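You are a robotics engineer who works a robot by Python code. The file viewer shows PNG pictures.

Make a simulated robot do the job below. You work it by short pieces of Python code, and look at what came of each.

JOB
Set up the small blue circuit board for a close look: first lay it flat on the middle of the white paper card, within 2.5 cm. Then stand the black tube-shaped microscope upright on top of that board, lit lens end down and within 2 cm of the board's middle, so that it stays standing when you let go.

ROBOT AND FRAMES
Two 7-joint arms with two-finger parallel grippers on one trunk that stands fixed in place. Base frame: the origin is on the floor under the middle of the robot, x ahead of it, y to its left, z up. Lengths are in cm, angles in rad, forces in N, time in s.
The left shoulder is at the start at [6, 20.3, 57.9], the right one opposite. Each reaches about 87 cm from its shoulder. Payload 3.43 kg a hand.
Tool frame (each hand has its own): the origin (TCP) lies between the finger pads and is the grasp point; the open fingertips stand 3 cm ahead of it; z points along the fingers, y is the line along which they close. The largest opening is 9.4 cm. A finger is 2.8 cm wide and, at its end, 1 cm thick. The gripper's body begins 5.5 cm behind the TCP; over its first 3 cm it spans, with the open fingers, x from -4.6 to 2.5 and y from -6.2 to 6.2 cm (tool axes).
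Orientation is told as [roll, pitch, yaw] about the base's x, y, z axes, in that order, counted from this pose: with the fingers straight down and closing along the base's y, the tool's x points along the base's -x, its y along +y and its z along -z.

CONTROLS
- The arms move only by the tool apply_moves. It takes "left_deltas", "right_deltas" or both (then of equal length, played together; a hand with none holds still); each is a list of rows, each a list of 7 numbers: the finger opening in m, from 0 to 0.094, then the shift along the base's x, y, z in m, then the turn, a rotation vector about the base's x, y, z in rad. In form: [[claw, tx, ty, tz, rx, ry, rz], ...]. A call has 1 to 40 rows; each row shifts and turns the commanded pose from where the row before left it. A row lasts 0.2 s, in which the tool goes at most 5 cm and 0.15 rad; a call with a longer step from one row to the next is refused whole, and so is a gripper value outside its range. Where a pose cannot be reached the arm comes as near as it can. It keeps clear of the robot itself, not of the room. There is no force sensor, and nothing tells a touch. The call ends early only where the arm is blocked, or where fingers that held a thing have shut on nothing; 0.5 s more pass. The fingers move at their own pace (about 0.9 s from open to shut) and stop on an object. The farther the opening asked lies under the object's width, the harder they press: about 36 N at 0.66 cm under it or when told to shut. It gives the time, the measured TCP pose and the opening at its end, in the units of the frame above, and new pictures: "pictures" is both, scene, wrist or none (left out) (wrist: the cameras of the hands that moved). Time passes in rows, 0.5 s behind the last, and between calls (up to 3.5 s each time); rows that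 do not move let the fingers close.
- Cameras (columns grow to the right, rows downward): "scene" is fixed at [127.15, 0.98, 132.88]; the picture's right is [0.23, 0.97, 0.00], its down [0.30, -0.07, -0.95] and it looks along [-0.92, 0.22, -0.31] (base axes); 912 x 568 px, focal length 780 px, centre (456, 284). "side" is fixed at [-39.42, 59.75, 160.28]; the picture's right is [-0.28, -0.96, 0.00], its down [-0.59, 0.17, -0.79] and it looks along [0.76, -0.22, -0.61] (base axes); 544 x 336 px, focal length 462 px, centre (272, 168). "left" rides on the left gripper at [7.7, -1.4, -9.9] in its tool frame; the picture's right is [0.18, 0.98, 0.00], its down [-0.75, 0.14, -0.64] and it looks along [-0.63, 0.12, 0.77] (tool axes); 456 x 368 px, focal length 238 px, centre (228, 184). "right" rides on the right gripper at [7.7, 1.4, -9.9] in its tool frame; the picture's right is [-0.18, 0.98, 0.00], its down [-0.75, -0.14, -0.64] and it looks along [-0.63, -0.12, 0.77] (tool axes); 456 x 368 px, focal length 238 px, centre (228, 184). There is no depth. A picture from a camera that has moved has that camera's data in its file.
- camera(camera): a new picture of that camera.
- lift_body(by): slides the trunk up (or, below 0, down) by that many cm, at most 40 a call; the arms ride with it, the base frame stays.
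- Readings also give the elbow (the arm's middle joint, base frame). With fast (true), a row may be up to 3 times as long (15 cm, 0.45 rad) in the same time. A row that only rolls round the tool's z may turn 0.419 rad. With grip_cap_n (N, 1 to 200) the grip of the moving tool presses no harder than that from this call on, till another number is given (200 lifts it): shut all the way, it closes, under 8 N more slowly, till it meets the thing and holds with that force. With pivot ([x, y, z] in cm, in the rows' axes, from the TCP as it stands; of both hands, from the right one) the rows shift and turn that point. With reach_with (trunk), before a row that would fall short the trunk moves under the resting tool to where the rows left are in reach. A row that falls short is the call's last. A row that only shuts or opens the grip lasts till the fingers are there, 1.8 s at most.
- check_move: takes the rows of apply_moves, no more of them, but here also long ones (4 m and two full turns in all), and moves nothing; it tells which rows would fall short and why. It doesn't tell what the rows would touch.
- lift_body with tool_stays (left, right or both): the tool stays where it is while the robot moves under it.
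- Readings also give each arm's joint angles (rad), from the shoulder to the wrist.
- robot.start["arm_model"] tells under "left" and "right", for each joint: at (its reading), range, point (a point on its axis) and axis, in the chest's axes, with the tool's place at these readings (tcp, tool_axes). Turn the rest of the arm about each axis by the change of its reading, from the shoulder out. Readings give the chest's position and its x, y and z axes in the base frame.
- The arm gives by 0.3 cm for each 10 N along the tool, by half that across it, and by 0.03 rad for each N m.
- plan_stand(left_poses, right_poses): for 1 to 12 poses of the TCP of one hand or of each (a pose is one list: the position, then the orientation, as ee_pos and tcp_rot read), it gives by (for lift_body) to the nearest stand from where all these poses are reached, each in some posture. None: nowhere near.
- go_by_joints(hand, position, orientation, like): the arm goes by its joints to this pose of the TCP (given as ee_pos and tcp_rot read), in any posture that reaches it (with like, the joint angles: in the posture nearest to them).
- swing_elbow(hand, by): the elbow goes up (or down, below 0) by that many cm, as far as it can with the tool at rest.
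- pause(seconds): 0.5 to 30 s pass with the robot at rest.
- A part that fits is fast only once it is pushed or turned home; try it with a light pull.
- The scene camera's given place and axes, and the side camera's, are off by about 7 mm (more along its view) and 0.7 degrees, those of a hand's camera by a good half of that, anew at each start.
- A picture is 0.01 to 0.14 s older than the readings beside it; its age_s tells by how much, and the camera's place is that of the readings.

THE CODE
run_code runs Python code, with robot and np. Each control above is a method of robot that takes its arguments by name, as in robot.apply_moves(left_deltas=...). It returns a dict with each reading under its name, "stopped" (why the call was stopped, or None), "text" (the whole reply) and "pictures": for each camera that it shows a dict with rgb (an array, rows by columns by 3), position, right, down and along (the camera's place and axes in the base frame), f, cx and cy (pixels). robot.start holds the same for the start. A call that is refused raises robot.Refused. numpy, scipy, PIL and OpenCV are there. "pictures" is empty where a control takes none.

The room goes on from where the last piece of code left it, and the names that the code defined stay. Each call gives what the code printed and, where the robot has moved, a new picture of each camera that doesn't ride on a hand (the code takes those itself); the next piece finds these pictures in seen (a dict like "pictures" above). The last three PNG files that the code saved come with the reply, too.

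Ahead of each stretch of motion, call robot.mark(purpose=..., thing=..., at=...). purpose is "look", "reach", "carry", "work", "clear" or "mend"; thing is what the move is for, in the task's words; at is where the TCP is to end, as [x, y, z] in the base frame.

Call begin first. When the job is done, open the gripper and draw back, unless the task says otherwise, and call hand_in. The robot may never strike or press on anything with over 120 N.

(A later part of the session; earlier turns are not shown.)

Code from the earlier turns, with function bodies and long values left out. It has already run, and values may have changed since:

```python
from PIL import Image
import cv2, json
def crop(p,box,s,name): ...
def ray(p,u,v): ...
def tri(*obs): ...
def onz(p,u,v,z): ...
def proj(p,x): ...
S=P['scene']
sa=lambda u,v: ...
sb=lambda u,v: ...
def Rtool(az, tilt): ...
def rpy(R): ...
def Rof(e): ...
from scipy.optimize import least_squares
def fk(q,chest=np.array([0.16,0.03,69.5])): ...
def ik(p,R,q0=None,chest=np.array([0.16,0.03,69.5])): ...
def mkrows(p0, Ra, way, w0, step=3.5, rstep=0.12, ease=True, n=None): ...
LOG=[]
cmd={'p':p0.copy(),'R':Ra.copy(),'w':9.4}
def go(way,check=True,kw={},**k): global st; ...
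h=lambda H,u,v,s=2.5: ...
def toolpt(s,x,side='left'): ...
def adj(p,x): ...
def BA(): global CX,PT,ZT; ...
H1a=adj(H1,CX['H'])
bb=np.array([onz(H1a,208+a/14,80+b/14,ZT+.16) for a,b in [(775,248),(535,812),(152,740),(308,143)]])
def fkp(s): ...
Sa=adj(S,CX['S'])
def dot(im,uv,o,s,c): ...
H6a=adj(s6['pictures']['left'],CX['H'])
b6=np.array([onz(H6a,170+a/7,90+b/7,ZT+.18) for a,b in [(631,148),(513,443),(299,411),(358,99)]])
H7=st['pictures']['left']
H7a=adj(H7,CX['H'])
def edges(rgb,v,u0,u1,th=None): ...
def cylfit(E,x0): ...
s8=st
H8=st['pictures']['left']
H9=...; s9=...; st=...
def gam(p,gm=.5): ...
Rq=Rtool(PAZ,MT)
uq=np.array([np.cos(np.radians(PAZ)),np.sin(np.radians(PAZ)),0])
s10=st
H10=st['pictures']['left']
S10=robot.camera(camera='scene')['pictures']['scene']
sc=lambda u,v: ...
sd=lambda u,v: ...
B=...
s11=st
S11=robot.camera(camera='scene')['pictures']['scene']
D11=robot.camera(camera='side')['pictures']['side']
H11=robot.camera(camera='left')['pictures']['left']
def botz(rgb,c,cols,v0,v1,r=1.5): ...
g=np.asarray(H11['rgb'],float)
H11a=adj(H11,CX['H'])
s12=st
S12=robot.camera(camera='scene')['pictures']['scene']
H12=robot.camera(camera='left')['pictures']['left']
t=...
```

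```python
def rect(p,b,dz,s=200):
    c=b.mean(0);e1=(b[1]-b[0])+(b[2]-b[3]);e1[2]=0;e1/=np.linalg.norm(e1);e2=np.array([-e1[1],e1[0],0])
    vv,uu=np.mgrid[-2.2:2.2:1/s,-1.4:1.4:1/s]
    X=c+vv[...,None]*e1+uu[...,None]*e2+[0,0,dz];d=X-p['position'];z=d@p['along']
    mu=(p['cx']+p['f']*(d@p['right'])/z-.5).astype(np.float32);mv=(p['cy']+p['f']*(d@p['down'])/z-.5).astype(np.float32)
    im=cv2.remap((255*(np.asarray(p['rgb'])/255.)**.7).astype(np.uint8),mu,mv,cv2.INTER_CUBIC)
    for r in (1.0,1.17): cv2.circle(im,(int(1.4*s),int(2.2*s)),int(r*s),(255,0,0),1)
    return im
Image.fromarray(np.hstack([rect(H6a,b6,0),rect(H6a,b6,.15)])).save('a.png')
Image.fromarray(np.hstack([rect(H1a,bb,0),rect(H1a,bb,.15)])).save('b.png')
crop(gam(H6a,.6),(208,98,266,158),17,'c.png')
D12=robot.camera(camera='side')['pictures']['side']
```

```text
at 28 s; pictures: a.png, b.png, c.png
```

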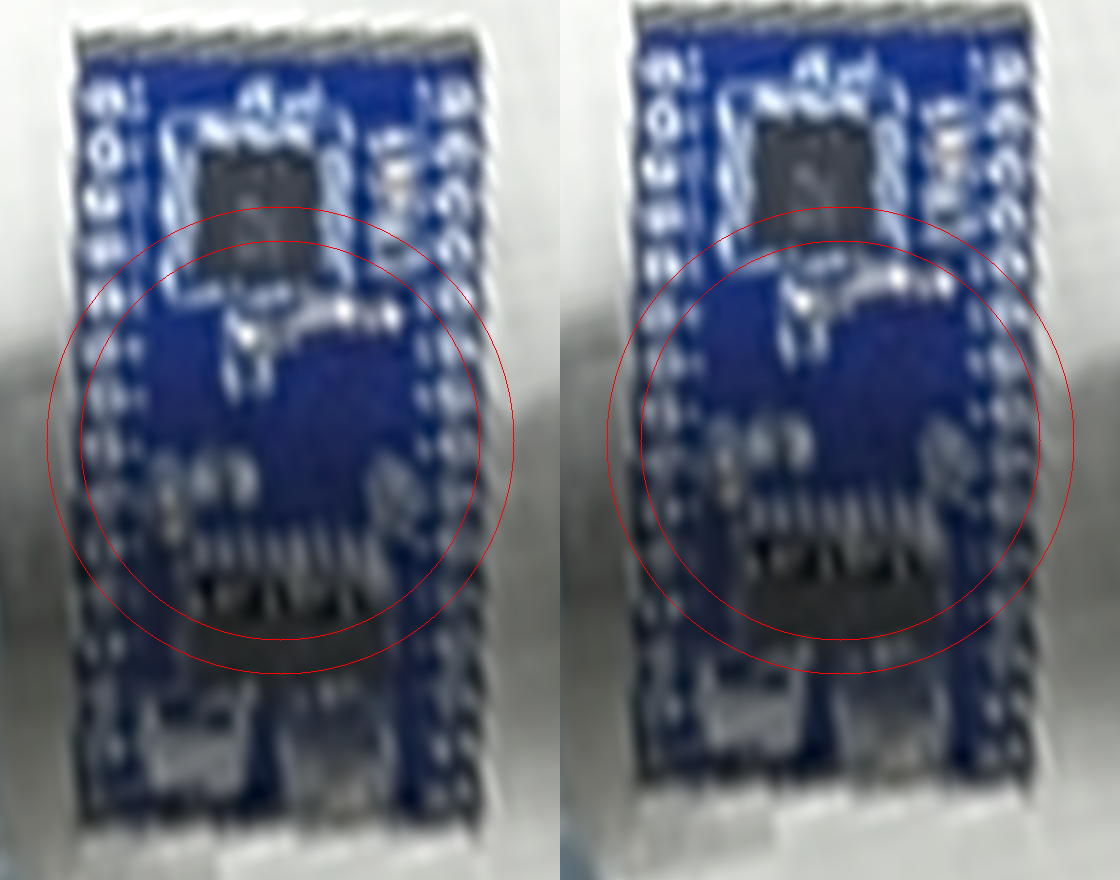

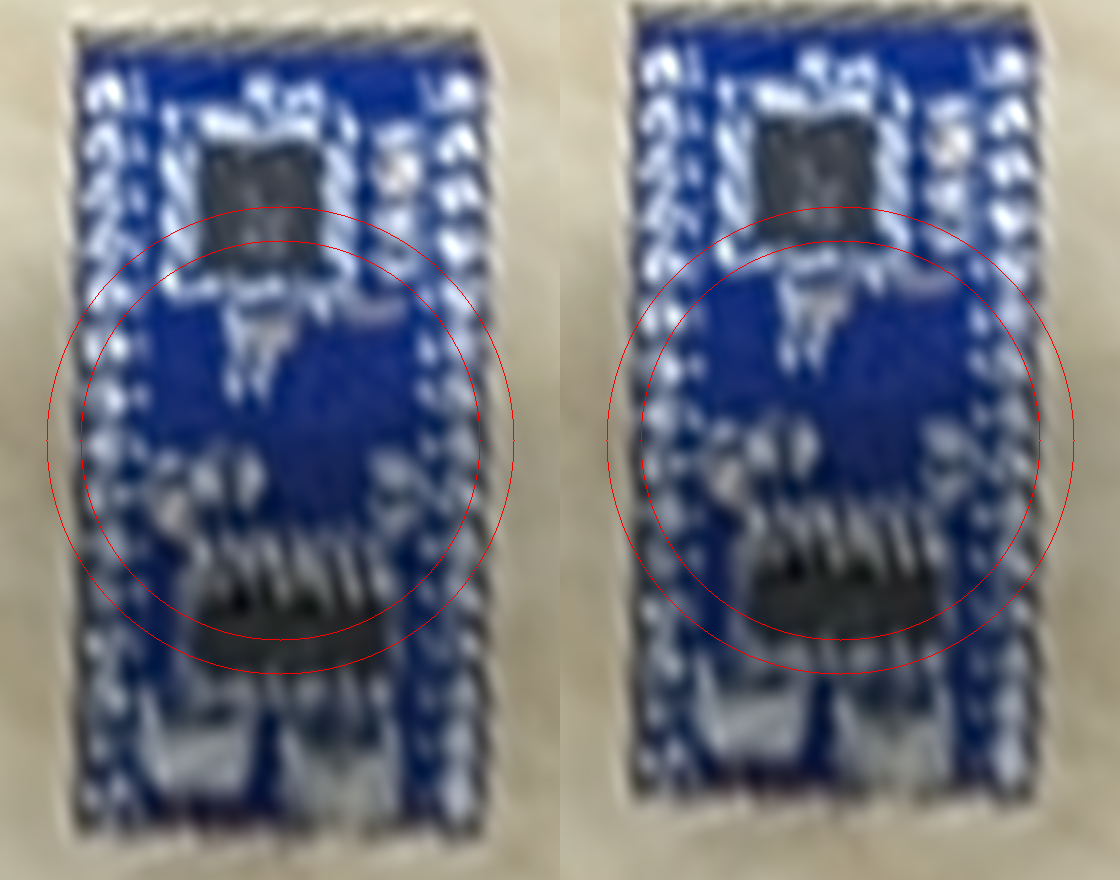

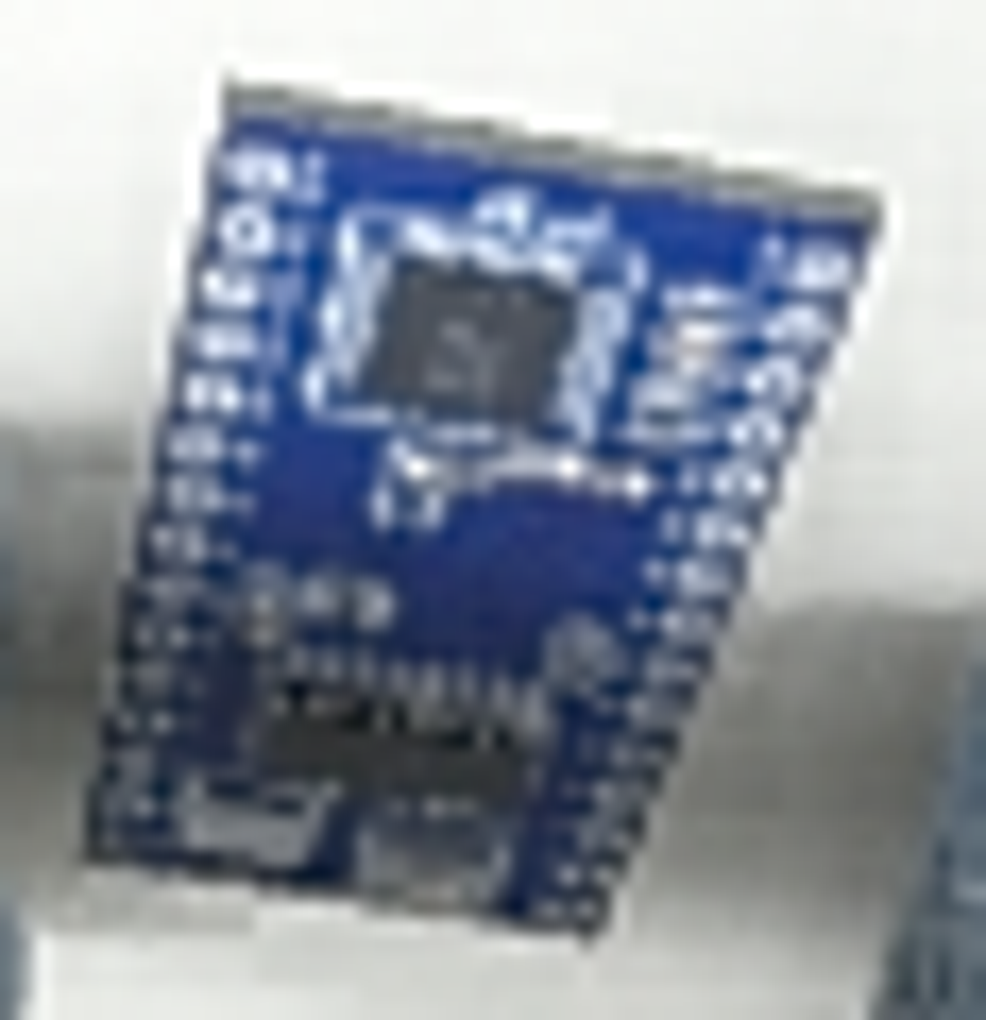

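```python
def lean(rgb,c,rows,u0,u1,cam=Sa,th=60):
    out=[]
    for v in rows:
        try: a,b=edges(rgb,v,u0,u1,th)
        except Exception: continue
        o,d=ray(cam,(a+b)/2,v+.5);t=((c-o[:2])@d[:2])/(d[:2]@d[:2]);X=o+t*d;n=np.array([d[1],-d[0]])/np.linalg.norm(d[:2])
        out.append((X[2],(X[:2]-c)@n,b-a))
    out=np.array(out);return out.round(2).tolist(),np.degrees(np.polyfit(out[:,0],out[:,1],1)[0]).round(2),n.round(2)
print(lean(S['rgb'],np.array([53.5,57.92]),[320,324,328,354,358,386,390,394],758,815))
print(lean(S12['rgb'],np.array([34.95,69.55]),[262,263,264,265,306,308,320,322,324,326],757,800,th=45))
crop(S12,(745,250,815,350),10,'a.png')
# lean against the hand, from the hand camera
for nm,Hh,ss in(('H8',H8,s8),('H9',H9,s9),('H10',H10,s10),('H12',H12,s12)):
    e=np.array([edges(Hh['rgb'],v,205,295,90) for v in range(52,70,2)]);print(nm,(e[:,1]-e[:,0]).mean().round(2),e.mean().round(2),ss['left_tcp_rot'])
```

```text
([[99.41, 0.01, 31.08], [98.91, -0.01, 30.49], [98.4, -0.0, 30.51], [95.08, -0.0, 30.34], [94.56, 0.01, 30.36], [90.88, 0.01, 28.88], [90.34, 0.02, 28.19], [89.81, 0.03, 28.06]], np.float64(-0.13), array([0.61, 0.79]))
([[100.02, -0.82, 33.83], [99.88, -0.74, 32.2], [99.75, -0.57, 29.84], [99.61, -0.49, 28.92], [93.44, -0.17, 22.83], [93.13, -0.13, 23.07], [91.28, -0.04, 22.87], [90.97, -0.05, 22.62], [90.66, -0.04, 22.58], [90.35, -0.01, 22.42]], np.float64(-4.04), array([0.6, 0.8]))
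H8 64.18 249.97 [0.001, -1.043, 0.787]
H9 64.08 251.37 [-0.003, -1.047, 0.789]
H10 73.16 246.89 [0.005, -1.046, 1.079]
H12 63.8 251.12 [0.001, -1.052, 1.083]
at 28 s; pictures: a.png
```

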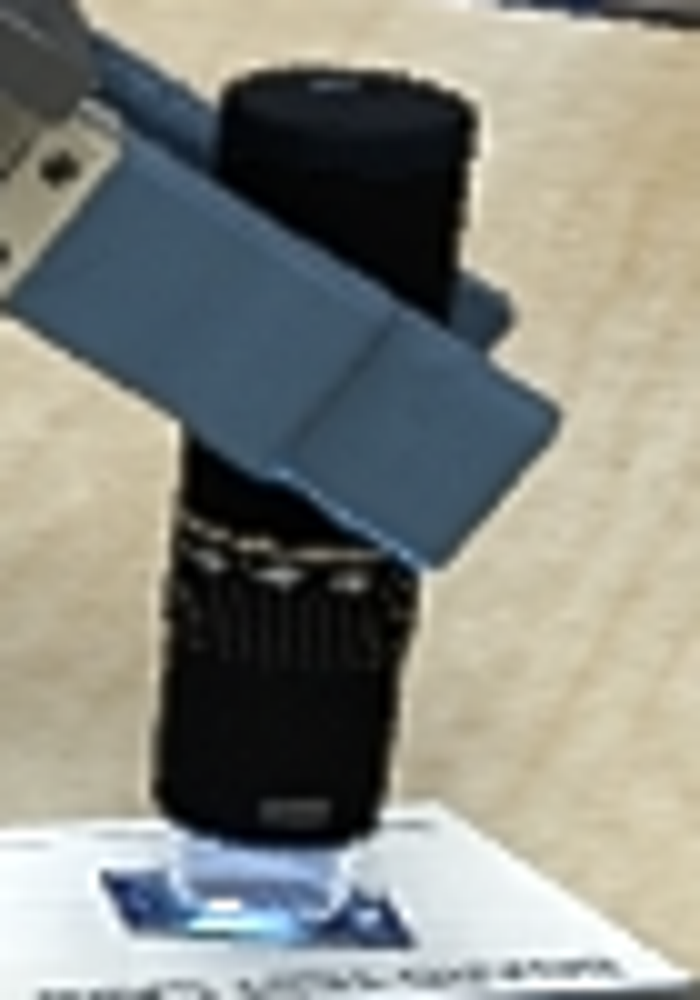

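```python
def redge(rgb,c,rows,u0,u1,th=85):
    out=[]
    for v in rows:
        g=np.asarray(rgb,float)[v,u0:u1].mean(1);b=np.where(g<th)[0][-1];uu=u0+b+.5+(th-g[b])/(g[b+1]-g[b])
        o,d=ray(Sa,uu,v+.5);t=((c-o[:2])@d[:2])/(d[:2]@d[:2]);X=o+t*d;out.append((X[2],np.linalg.norm(X[:2]-c)))
    return np.mean(out,0).round(3)
c0=np.array([53.5,57.92]);c1=np.array([34.95,69.55])
print(redge(S['rgb'],c0,range(324,336),780,815),redge(S['rgb'],c0,range(385,396),770,810))
for nm,p in(('11',S11),('12',S12)): print(nm,redge(p['rgb'],c1,range(267,275),775,800),redge(p['rgb'],c1,range(316,326),770,800))
```

```text
[98.508  1.639] [90.687  1.584]
11 [99.064  1.56 ] [91.468  1.56 ]
12 [99.046  1.424] [91.46  1.51]
at 28 s; pictures: none, as the robot has not moved
```

```python
endp=cmd['p']-13*uq+[0,0,5]
robot.mark(purpose="clear",thing="black tube-shaped microscope",at=[float(x) for x in endp.round(1)])
d=(-0.11*uq+[0,0,0.27])/100/2
rows=[[0.0,*d,0,0,0],[0.0,*d,0,0,0],[0.0,0,0,0,0,0,0],[0.033,0,0,0,0,0,0],[0.0365,0,0,0,0,0,0],[0.040,0,0,0,0,0,0],[0.0435,0,0,0,0,0,0]]
st=robot.apply_moves(left_deltas=[[float(x) for x in r] for r in rows],pictures='both');LOG.append(st);s13=st;print(st['text'],st['stopped'])
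cmd['p']=cmd['p']+d*200;cmd['w']=4.35
H13=st['pictures']['left'];S13=st['pictures']['scene']
crop(H13,(0,0,456,368),2.5,'a.png');crop(S13,(745,250,815,350),10,'b.png')
print(redge(S13['rgb'],c1,range(267,275),775,800),redge(S13['rgb'],c1,range(316,326),770,800))
```

```text
t: 30.3
left_ee_pos: [34.75, 69.28, 96.89]
left_tcp_rot: [0.0, -1.047, 1.084]
left_width: 4.36
left_joint angles: [-0.154, -0.23, -0.649, 1.443, -1.054, 0.798, 0.712]
left_elbow: [1.42, 34.67, 100.2]
right_ee_pos: [42.56, -20.18, 97.27]
right_tcp_rot: [-0.001, 0.001, 0.001]
right_width: 9.42
right_joint angles: [-0.34, 0.209, 0.119, 1.066, -0.372, 2.0, 0.325]
right_elbow: [15.81, -27.87, 101.41]
left joints allow a turn about the tool's z of: [3.84, -2.269]
trunk travel left (down, up): [-24.9, 0.1]
chest position: [-0.01, -0.0, 69.3]
chest axes: [[1.0, 0.0, -0.0015], [0.0, 1.0, -0.0009], [0.0015, 0.0009, 1.0]] None
[99.02   1.241] [91.449  1.448]
at 30 s; pictures: scene, side, a.png, b.png
```

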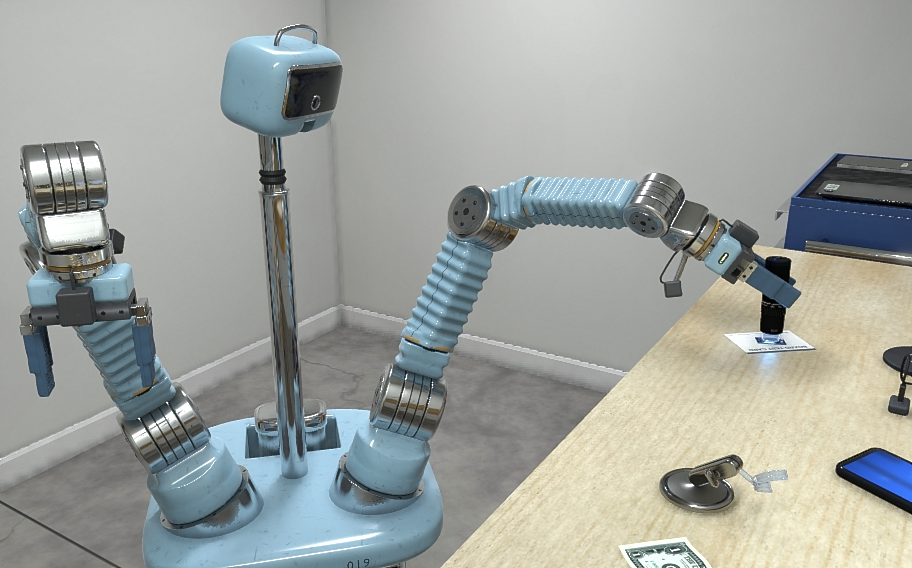

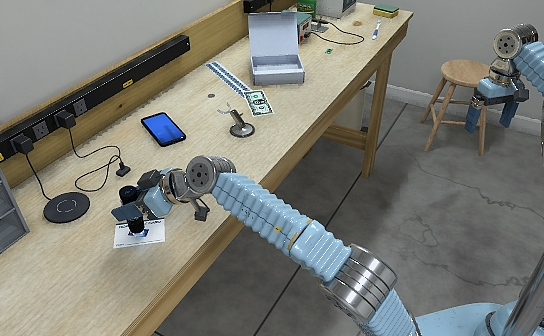

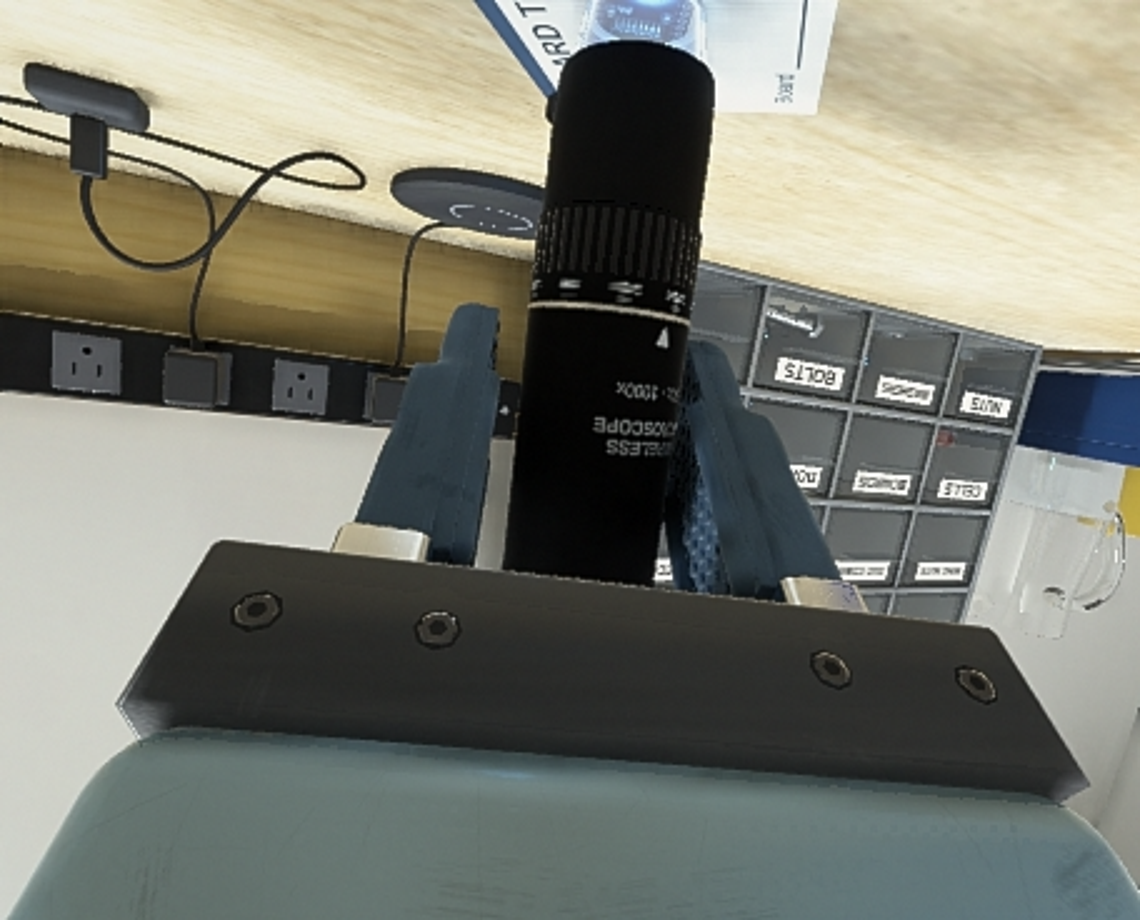

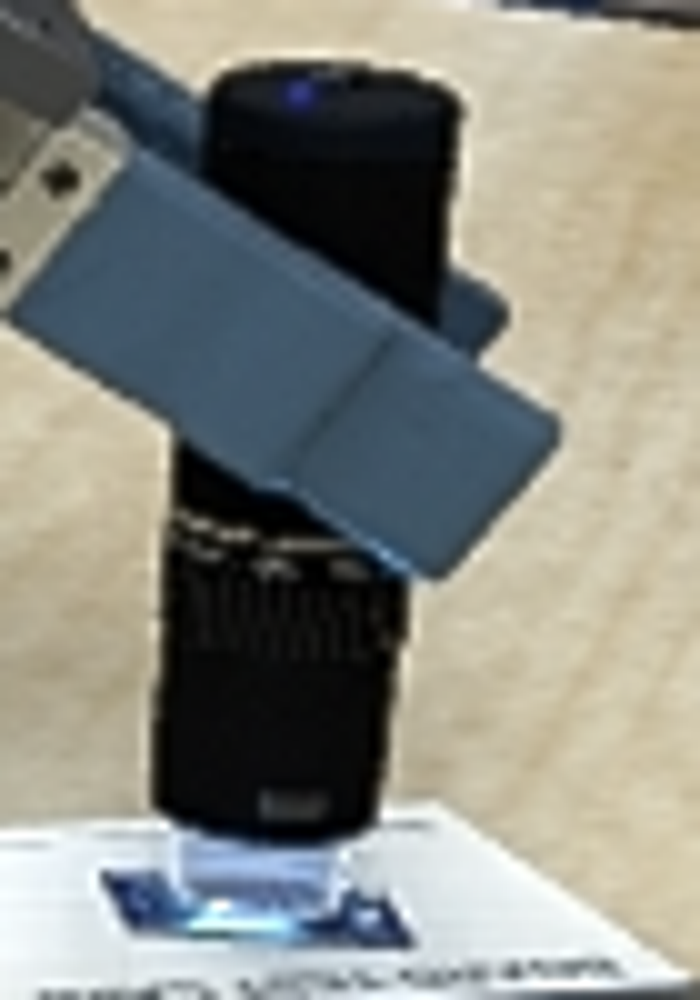

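```python
def snap():
    return [robot.camera(camera=c)['pictures'][c] for c in('left','scene','side')]
H14,S14,D14=snap()
print(redge(S14['rgb'],c1,range(267,275),775,800),redge(S14['rgb'],c1,range(316,326),770,800))
t=[np.array(Image.fromarray(gam(p,.55)['rgb'].astype(np.uint8)).crop((180,0,300,245)).resize((480,980),Image.BICUBIC)) for p in (H12,H13,H14)];Image.fromarray(np.hstack(t)).save('a.png')
crop(H14,(220,0,300,35),14,'b.png');crop(S14,(745,250,815,350),10,'c.png')
```

```text
[99.02   1.241] [91.449  1.448]
at 30 s; pictures: a.png, b.png, c.png
```

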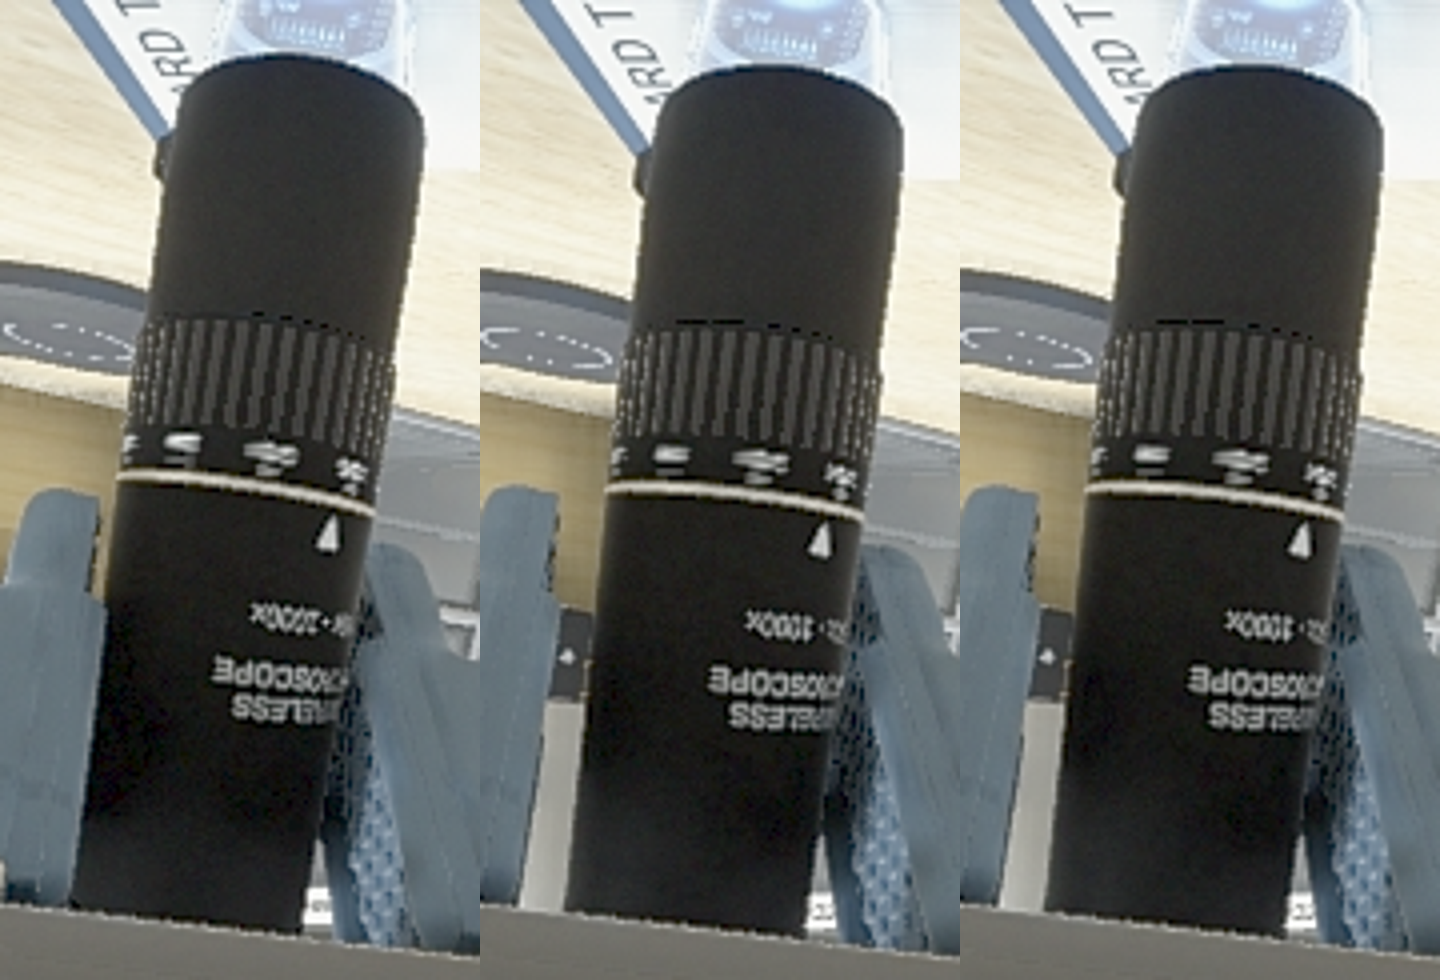

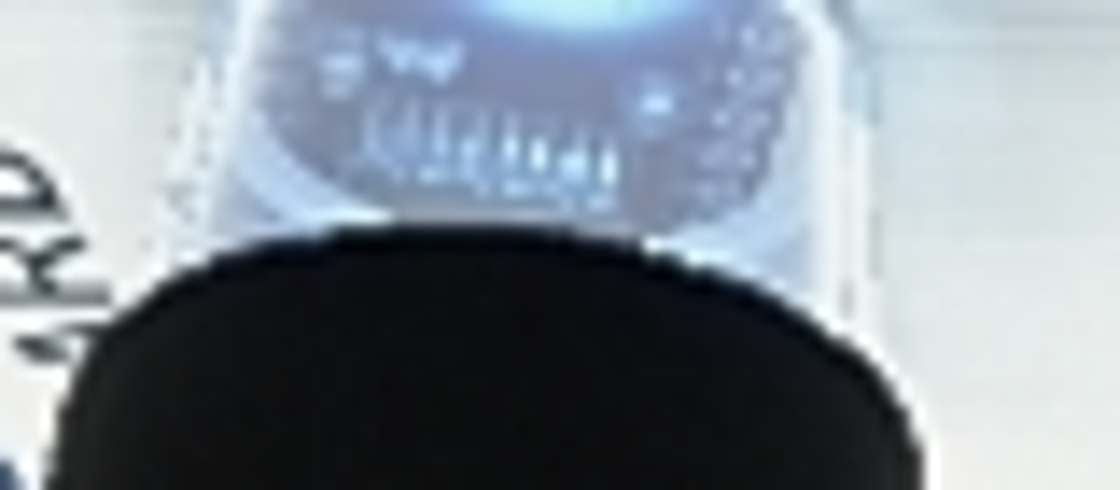

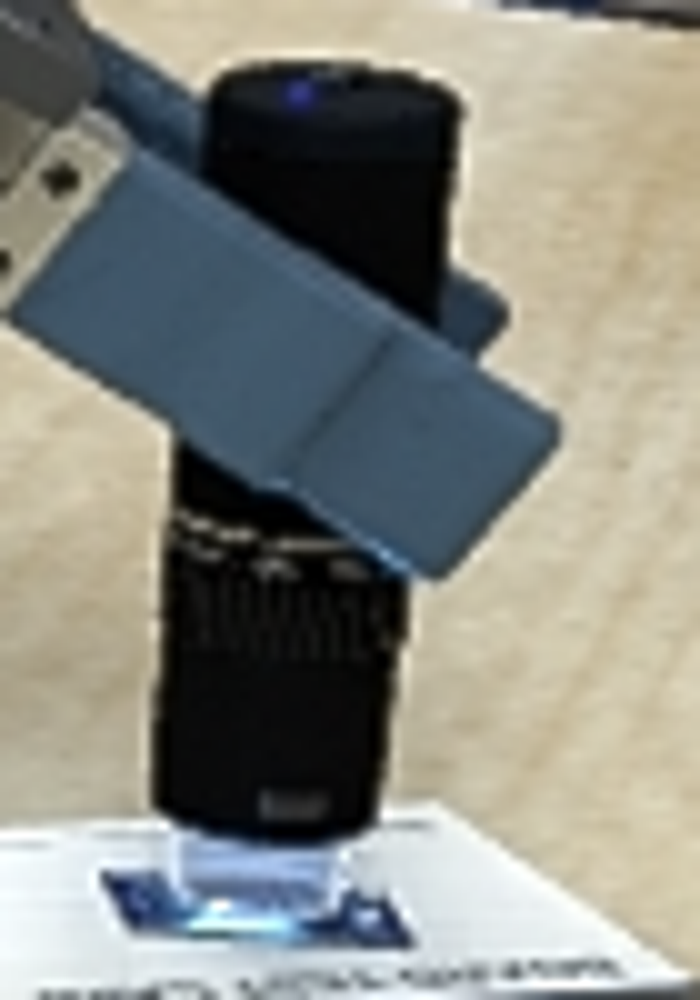

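```python
H14a=adj(H14,CX['H'])
feat=np.array([(-.55,.28,.04),(-.27,.17,.03),(.575,.24,.04),(-.40,.475,0),(.475,.475,0)])
fuv=np.array([(342,68),(420,52),(657,102),(372,105),(610,138)])/14+[220,0]
def bframe(b):
    c=b.mean(0);e1=(b[1]-b[0])+(b[2]-b[3]);e1[2]=0;e1/=np.linalg.norm(e1);return c,np.array([[-e1[1],e1[0],0],e1,[0,0,1]])
cb,Fb=bframe(b6)
cardfar=onz(H6a,574/2,346/2,ZT)
s=least_squares(lambda t:np.concatenate([proj(H14a,cb+t+f@Fb)-x for f,x in zip(feat,fuv)]+[t/.3]),np.zeros(3));print(s.x,s.fun.round(1));tb=s.x
g=dict(H14a);g['rgb']=np.clip((np.asarray(H14['rgb'],float)-130)*2.,0,255)
Image.fromarray(np.hstack([rect(g,b6+tb,0),rect(g,b6+tb,.17)])).save('a.png')
H9a=adj(H9,CX['H'])
def axisfit(Hh,Ha,rows,u0,u1,r,z,th=70):
    E=[(Ha,x,v+.5) for v in rows for x in edges(Hh['rgb'],v,u0,u1,th)]
    def f(x):
        out=[]
        for p,uu,v in E:
            o,d=ray(p,uu,v);n=np.array([-d[1],d[0]])/np.linalg.norm(d[:2]);out.append(abs((x-o[:2])@n)-r)
        return out
    return least_squares(f,z).x
a=axisfit(H14,H14a,range(56,74,2),210,295,1.56,[35,69.5],90);print('axis at z~91.3 in board frame',Fb[:2,:2]@(a-(cb+tb)[:2]))
g=dict(H7a);g['rgb']=np.clip((np.asarray(H7['rgb'],float)-100)*1.6,0,255)
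cring=onz(H7a,210+490/18,15+370/18,ZT);print(cring)
Image.fromarray(rect(g,b6-b6.mean(0)+cring,0)).save('b.png')
crop(S14,(830,440,912,520),8,'c.png')
```

```text
[ 0.18225125 -0.01809774  0.11799369] [-0.3 -0.1 -0.1  0.5 -0.4  0.8  0.4 -0.9  0.5 -0.4  0.6 -0.1  0.4]
axis at z~91.3 in board frame [ 0.27108804 -0.10867582]
[53.76053147 58.15651312 87.95994566]
at 30 s; pictures: a.png, b.png, c.png
```

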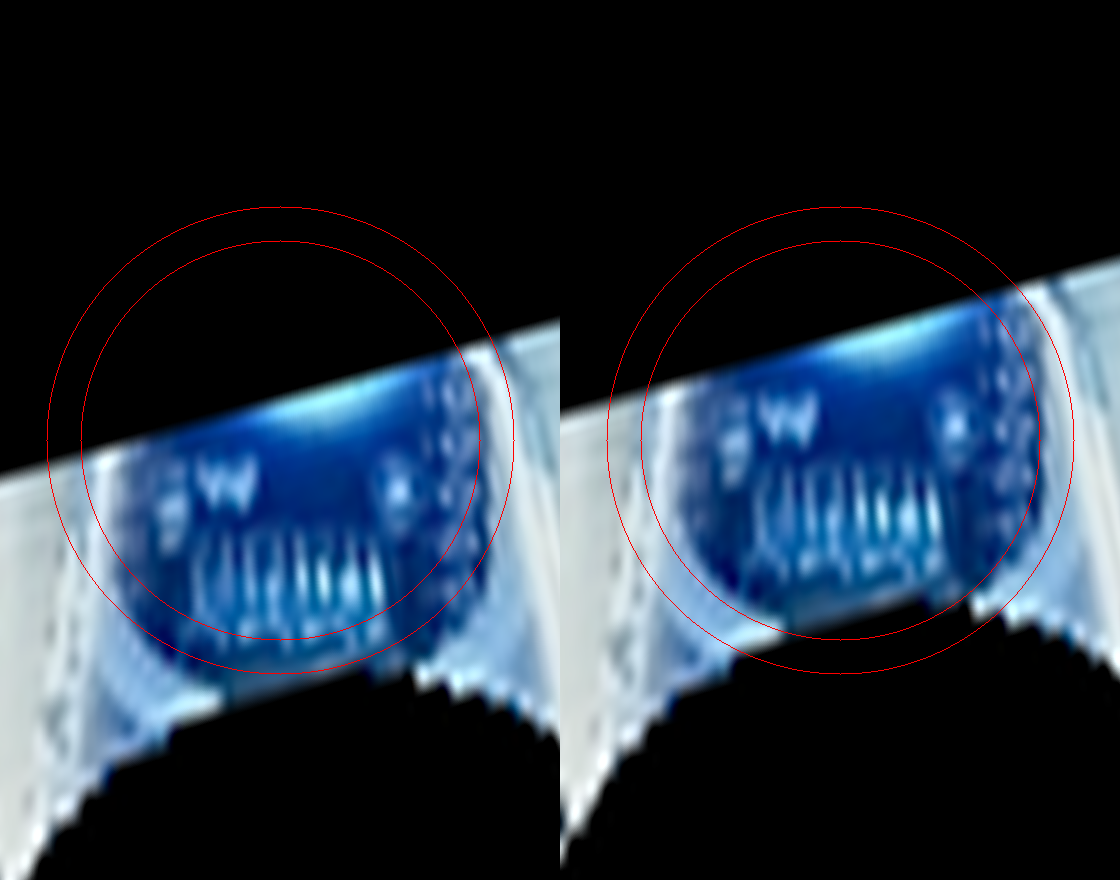

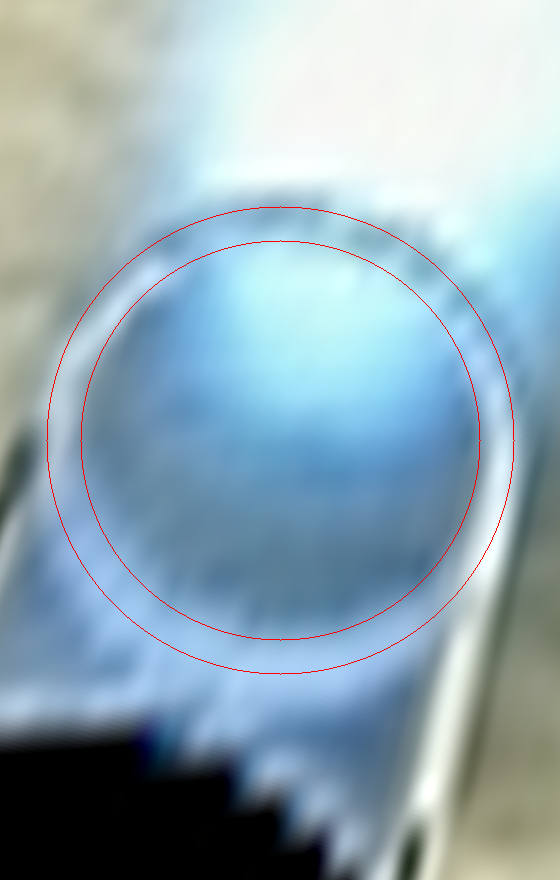

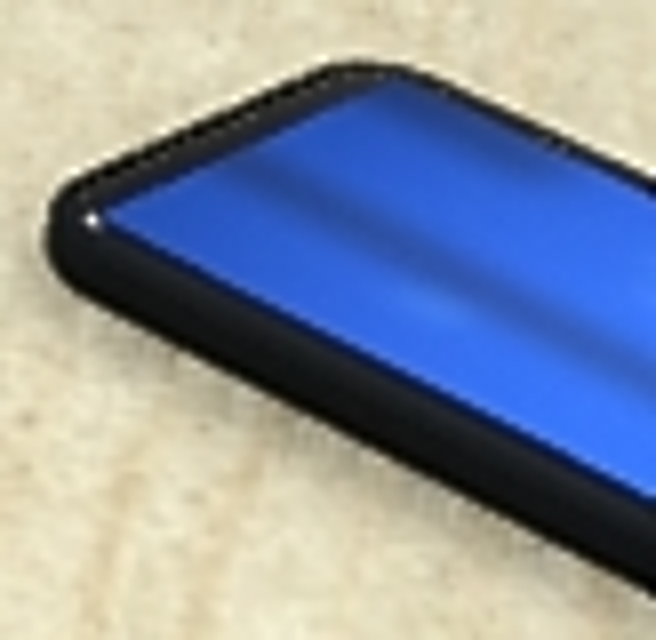

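```python
st=robot.apply_moves(left_deltas=[[0.0475,0,0,0,0,0,0]],pictures='both');LOG.append(st);print(st['left_width'],st['left_ee_pos'],st['t']);cmd['w']=4.75
H15,S15,D15=snap()
print(redge(S15['rgb'],c1,range(267,275),775,800),redge(S15['rgb'],c1,range(316,326),770,800))
def strip(ps,name='a.png'):
    t=[np.array(Image.fromarray(gam(p,.55)['rgb'].astype(np.uint8)).crop((180,0,300,245)).resize((480,980),Image.BICUBIC)) for p in ps];Image.fromarray(np.hstack(t)).save(name)
strip([H14,st['pictures']['left'],H15]);crop(S15,(745,250,815,350),10,'c.png')
```

```text
4.75 [34.73, 69.29, 96.9] 30.9
[99.008  1.151] [91.445  1.422]
at 31 s; pictures: scene, side, a.png, c.png
```

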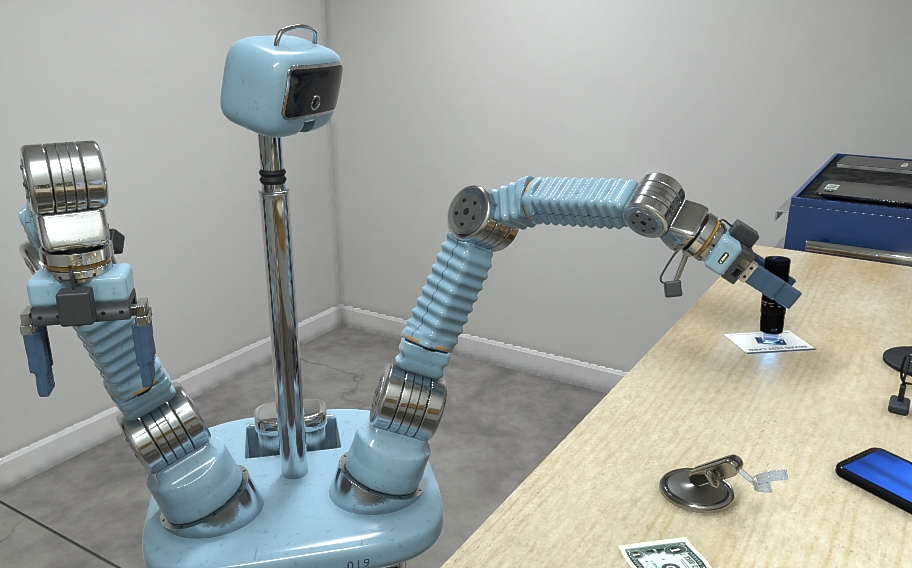

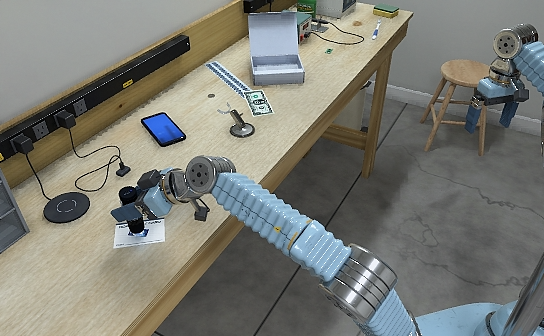

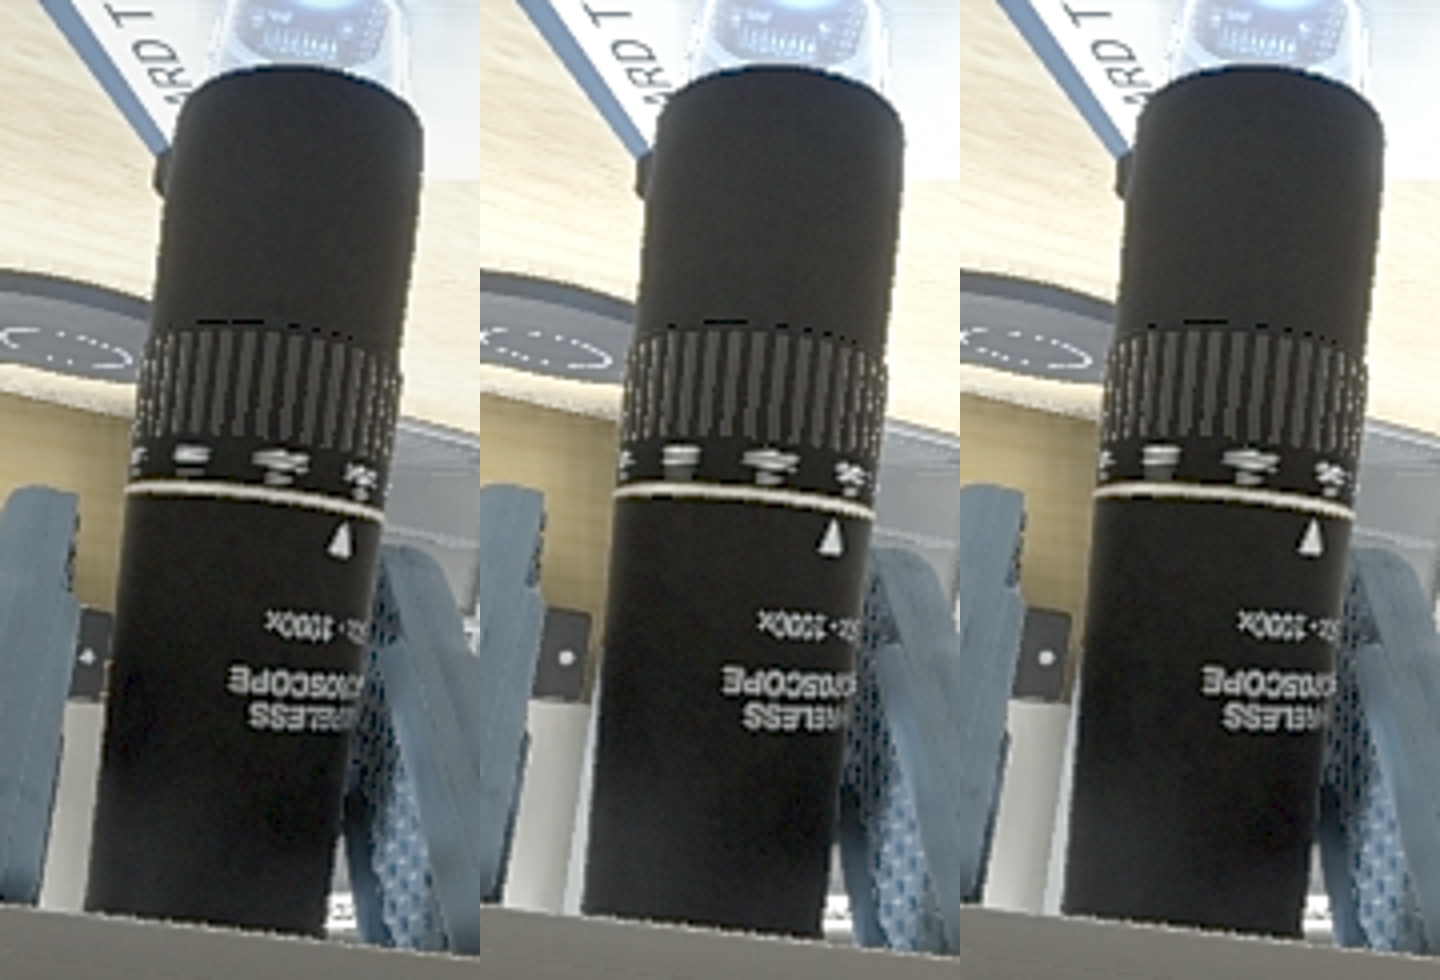

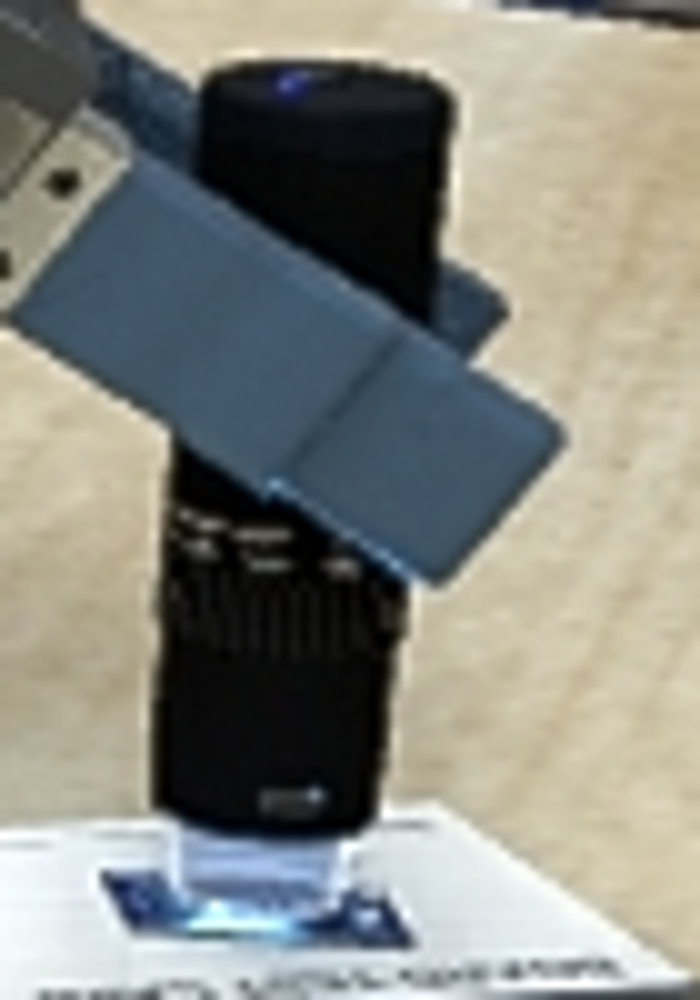

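```python
sh=np.array([-.22,-.15,0])@Fb
robot.mark(purpose="mend",thing="black tube-shaped microscope",at=[float(x) for x in (cmd['p']+sh).round(1)])
st=robot.apply_moves(left_deltas=[[w,0,0,0,0,0,0] for w in (0.044,0.0405,0.037,0.0)],pictures='both');LOG.append(st);print(st['left_width'],st['left_ee_pos'],st['left_tcp_rot'],st['t']);cmd['w']=0;s16=st
H16,S16,D16=snap()
print(redge(S16['rgb'],c1,range(267,275),775,800),redge(S16['rgb'],c1,range(316,326),770,800),botz(S16['rgb'],c1,range(766,780,2),328,339))
strip([H8,H12,H16]);crop(H16,(220,0,300,35),14,'b.png');crop(S16,(745,250,815,350),10,'c.png')
```

```text
3.77 [34.7, 69.26, 96.91] [-0.003, -1.047, 1.085] 32.2
[99.025  1.276] [91.443  1.411] (array([89.62, 89.61, 89.62, 89.65, 89.67, 89.68, 89.74]), np.float64(89.656))
at 32 s; pictures: scene, side, a.png, b.png, c.png
```

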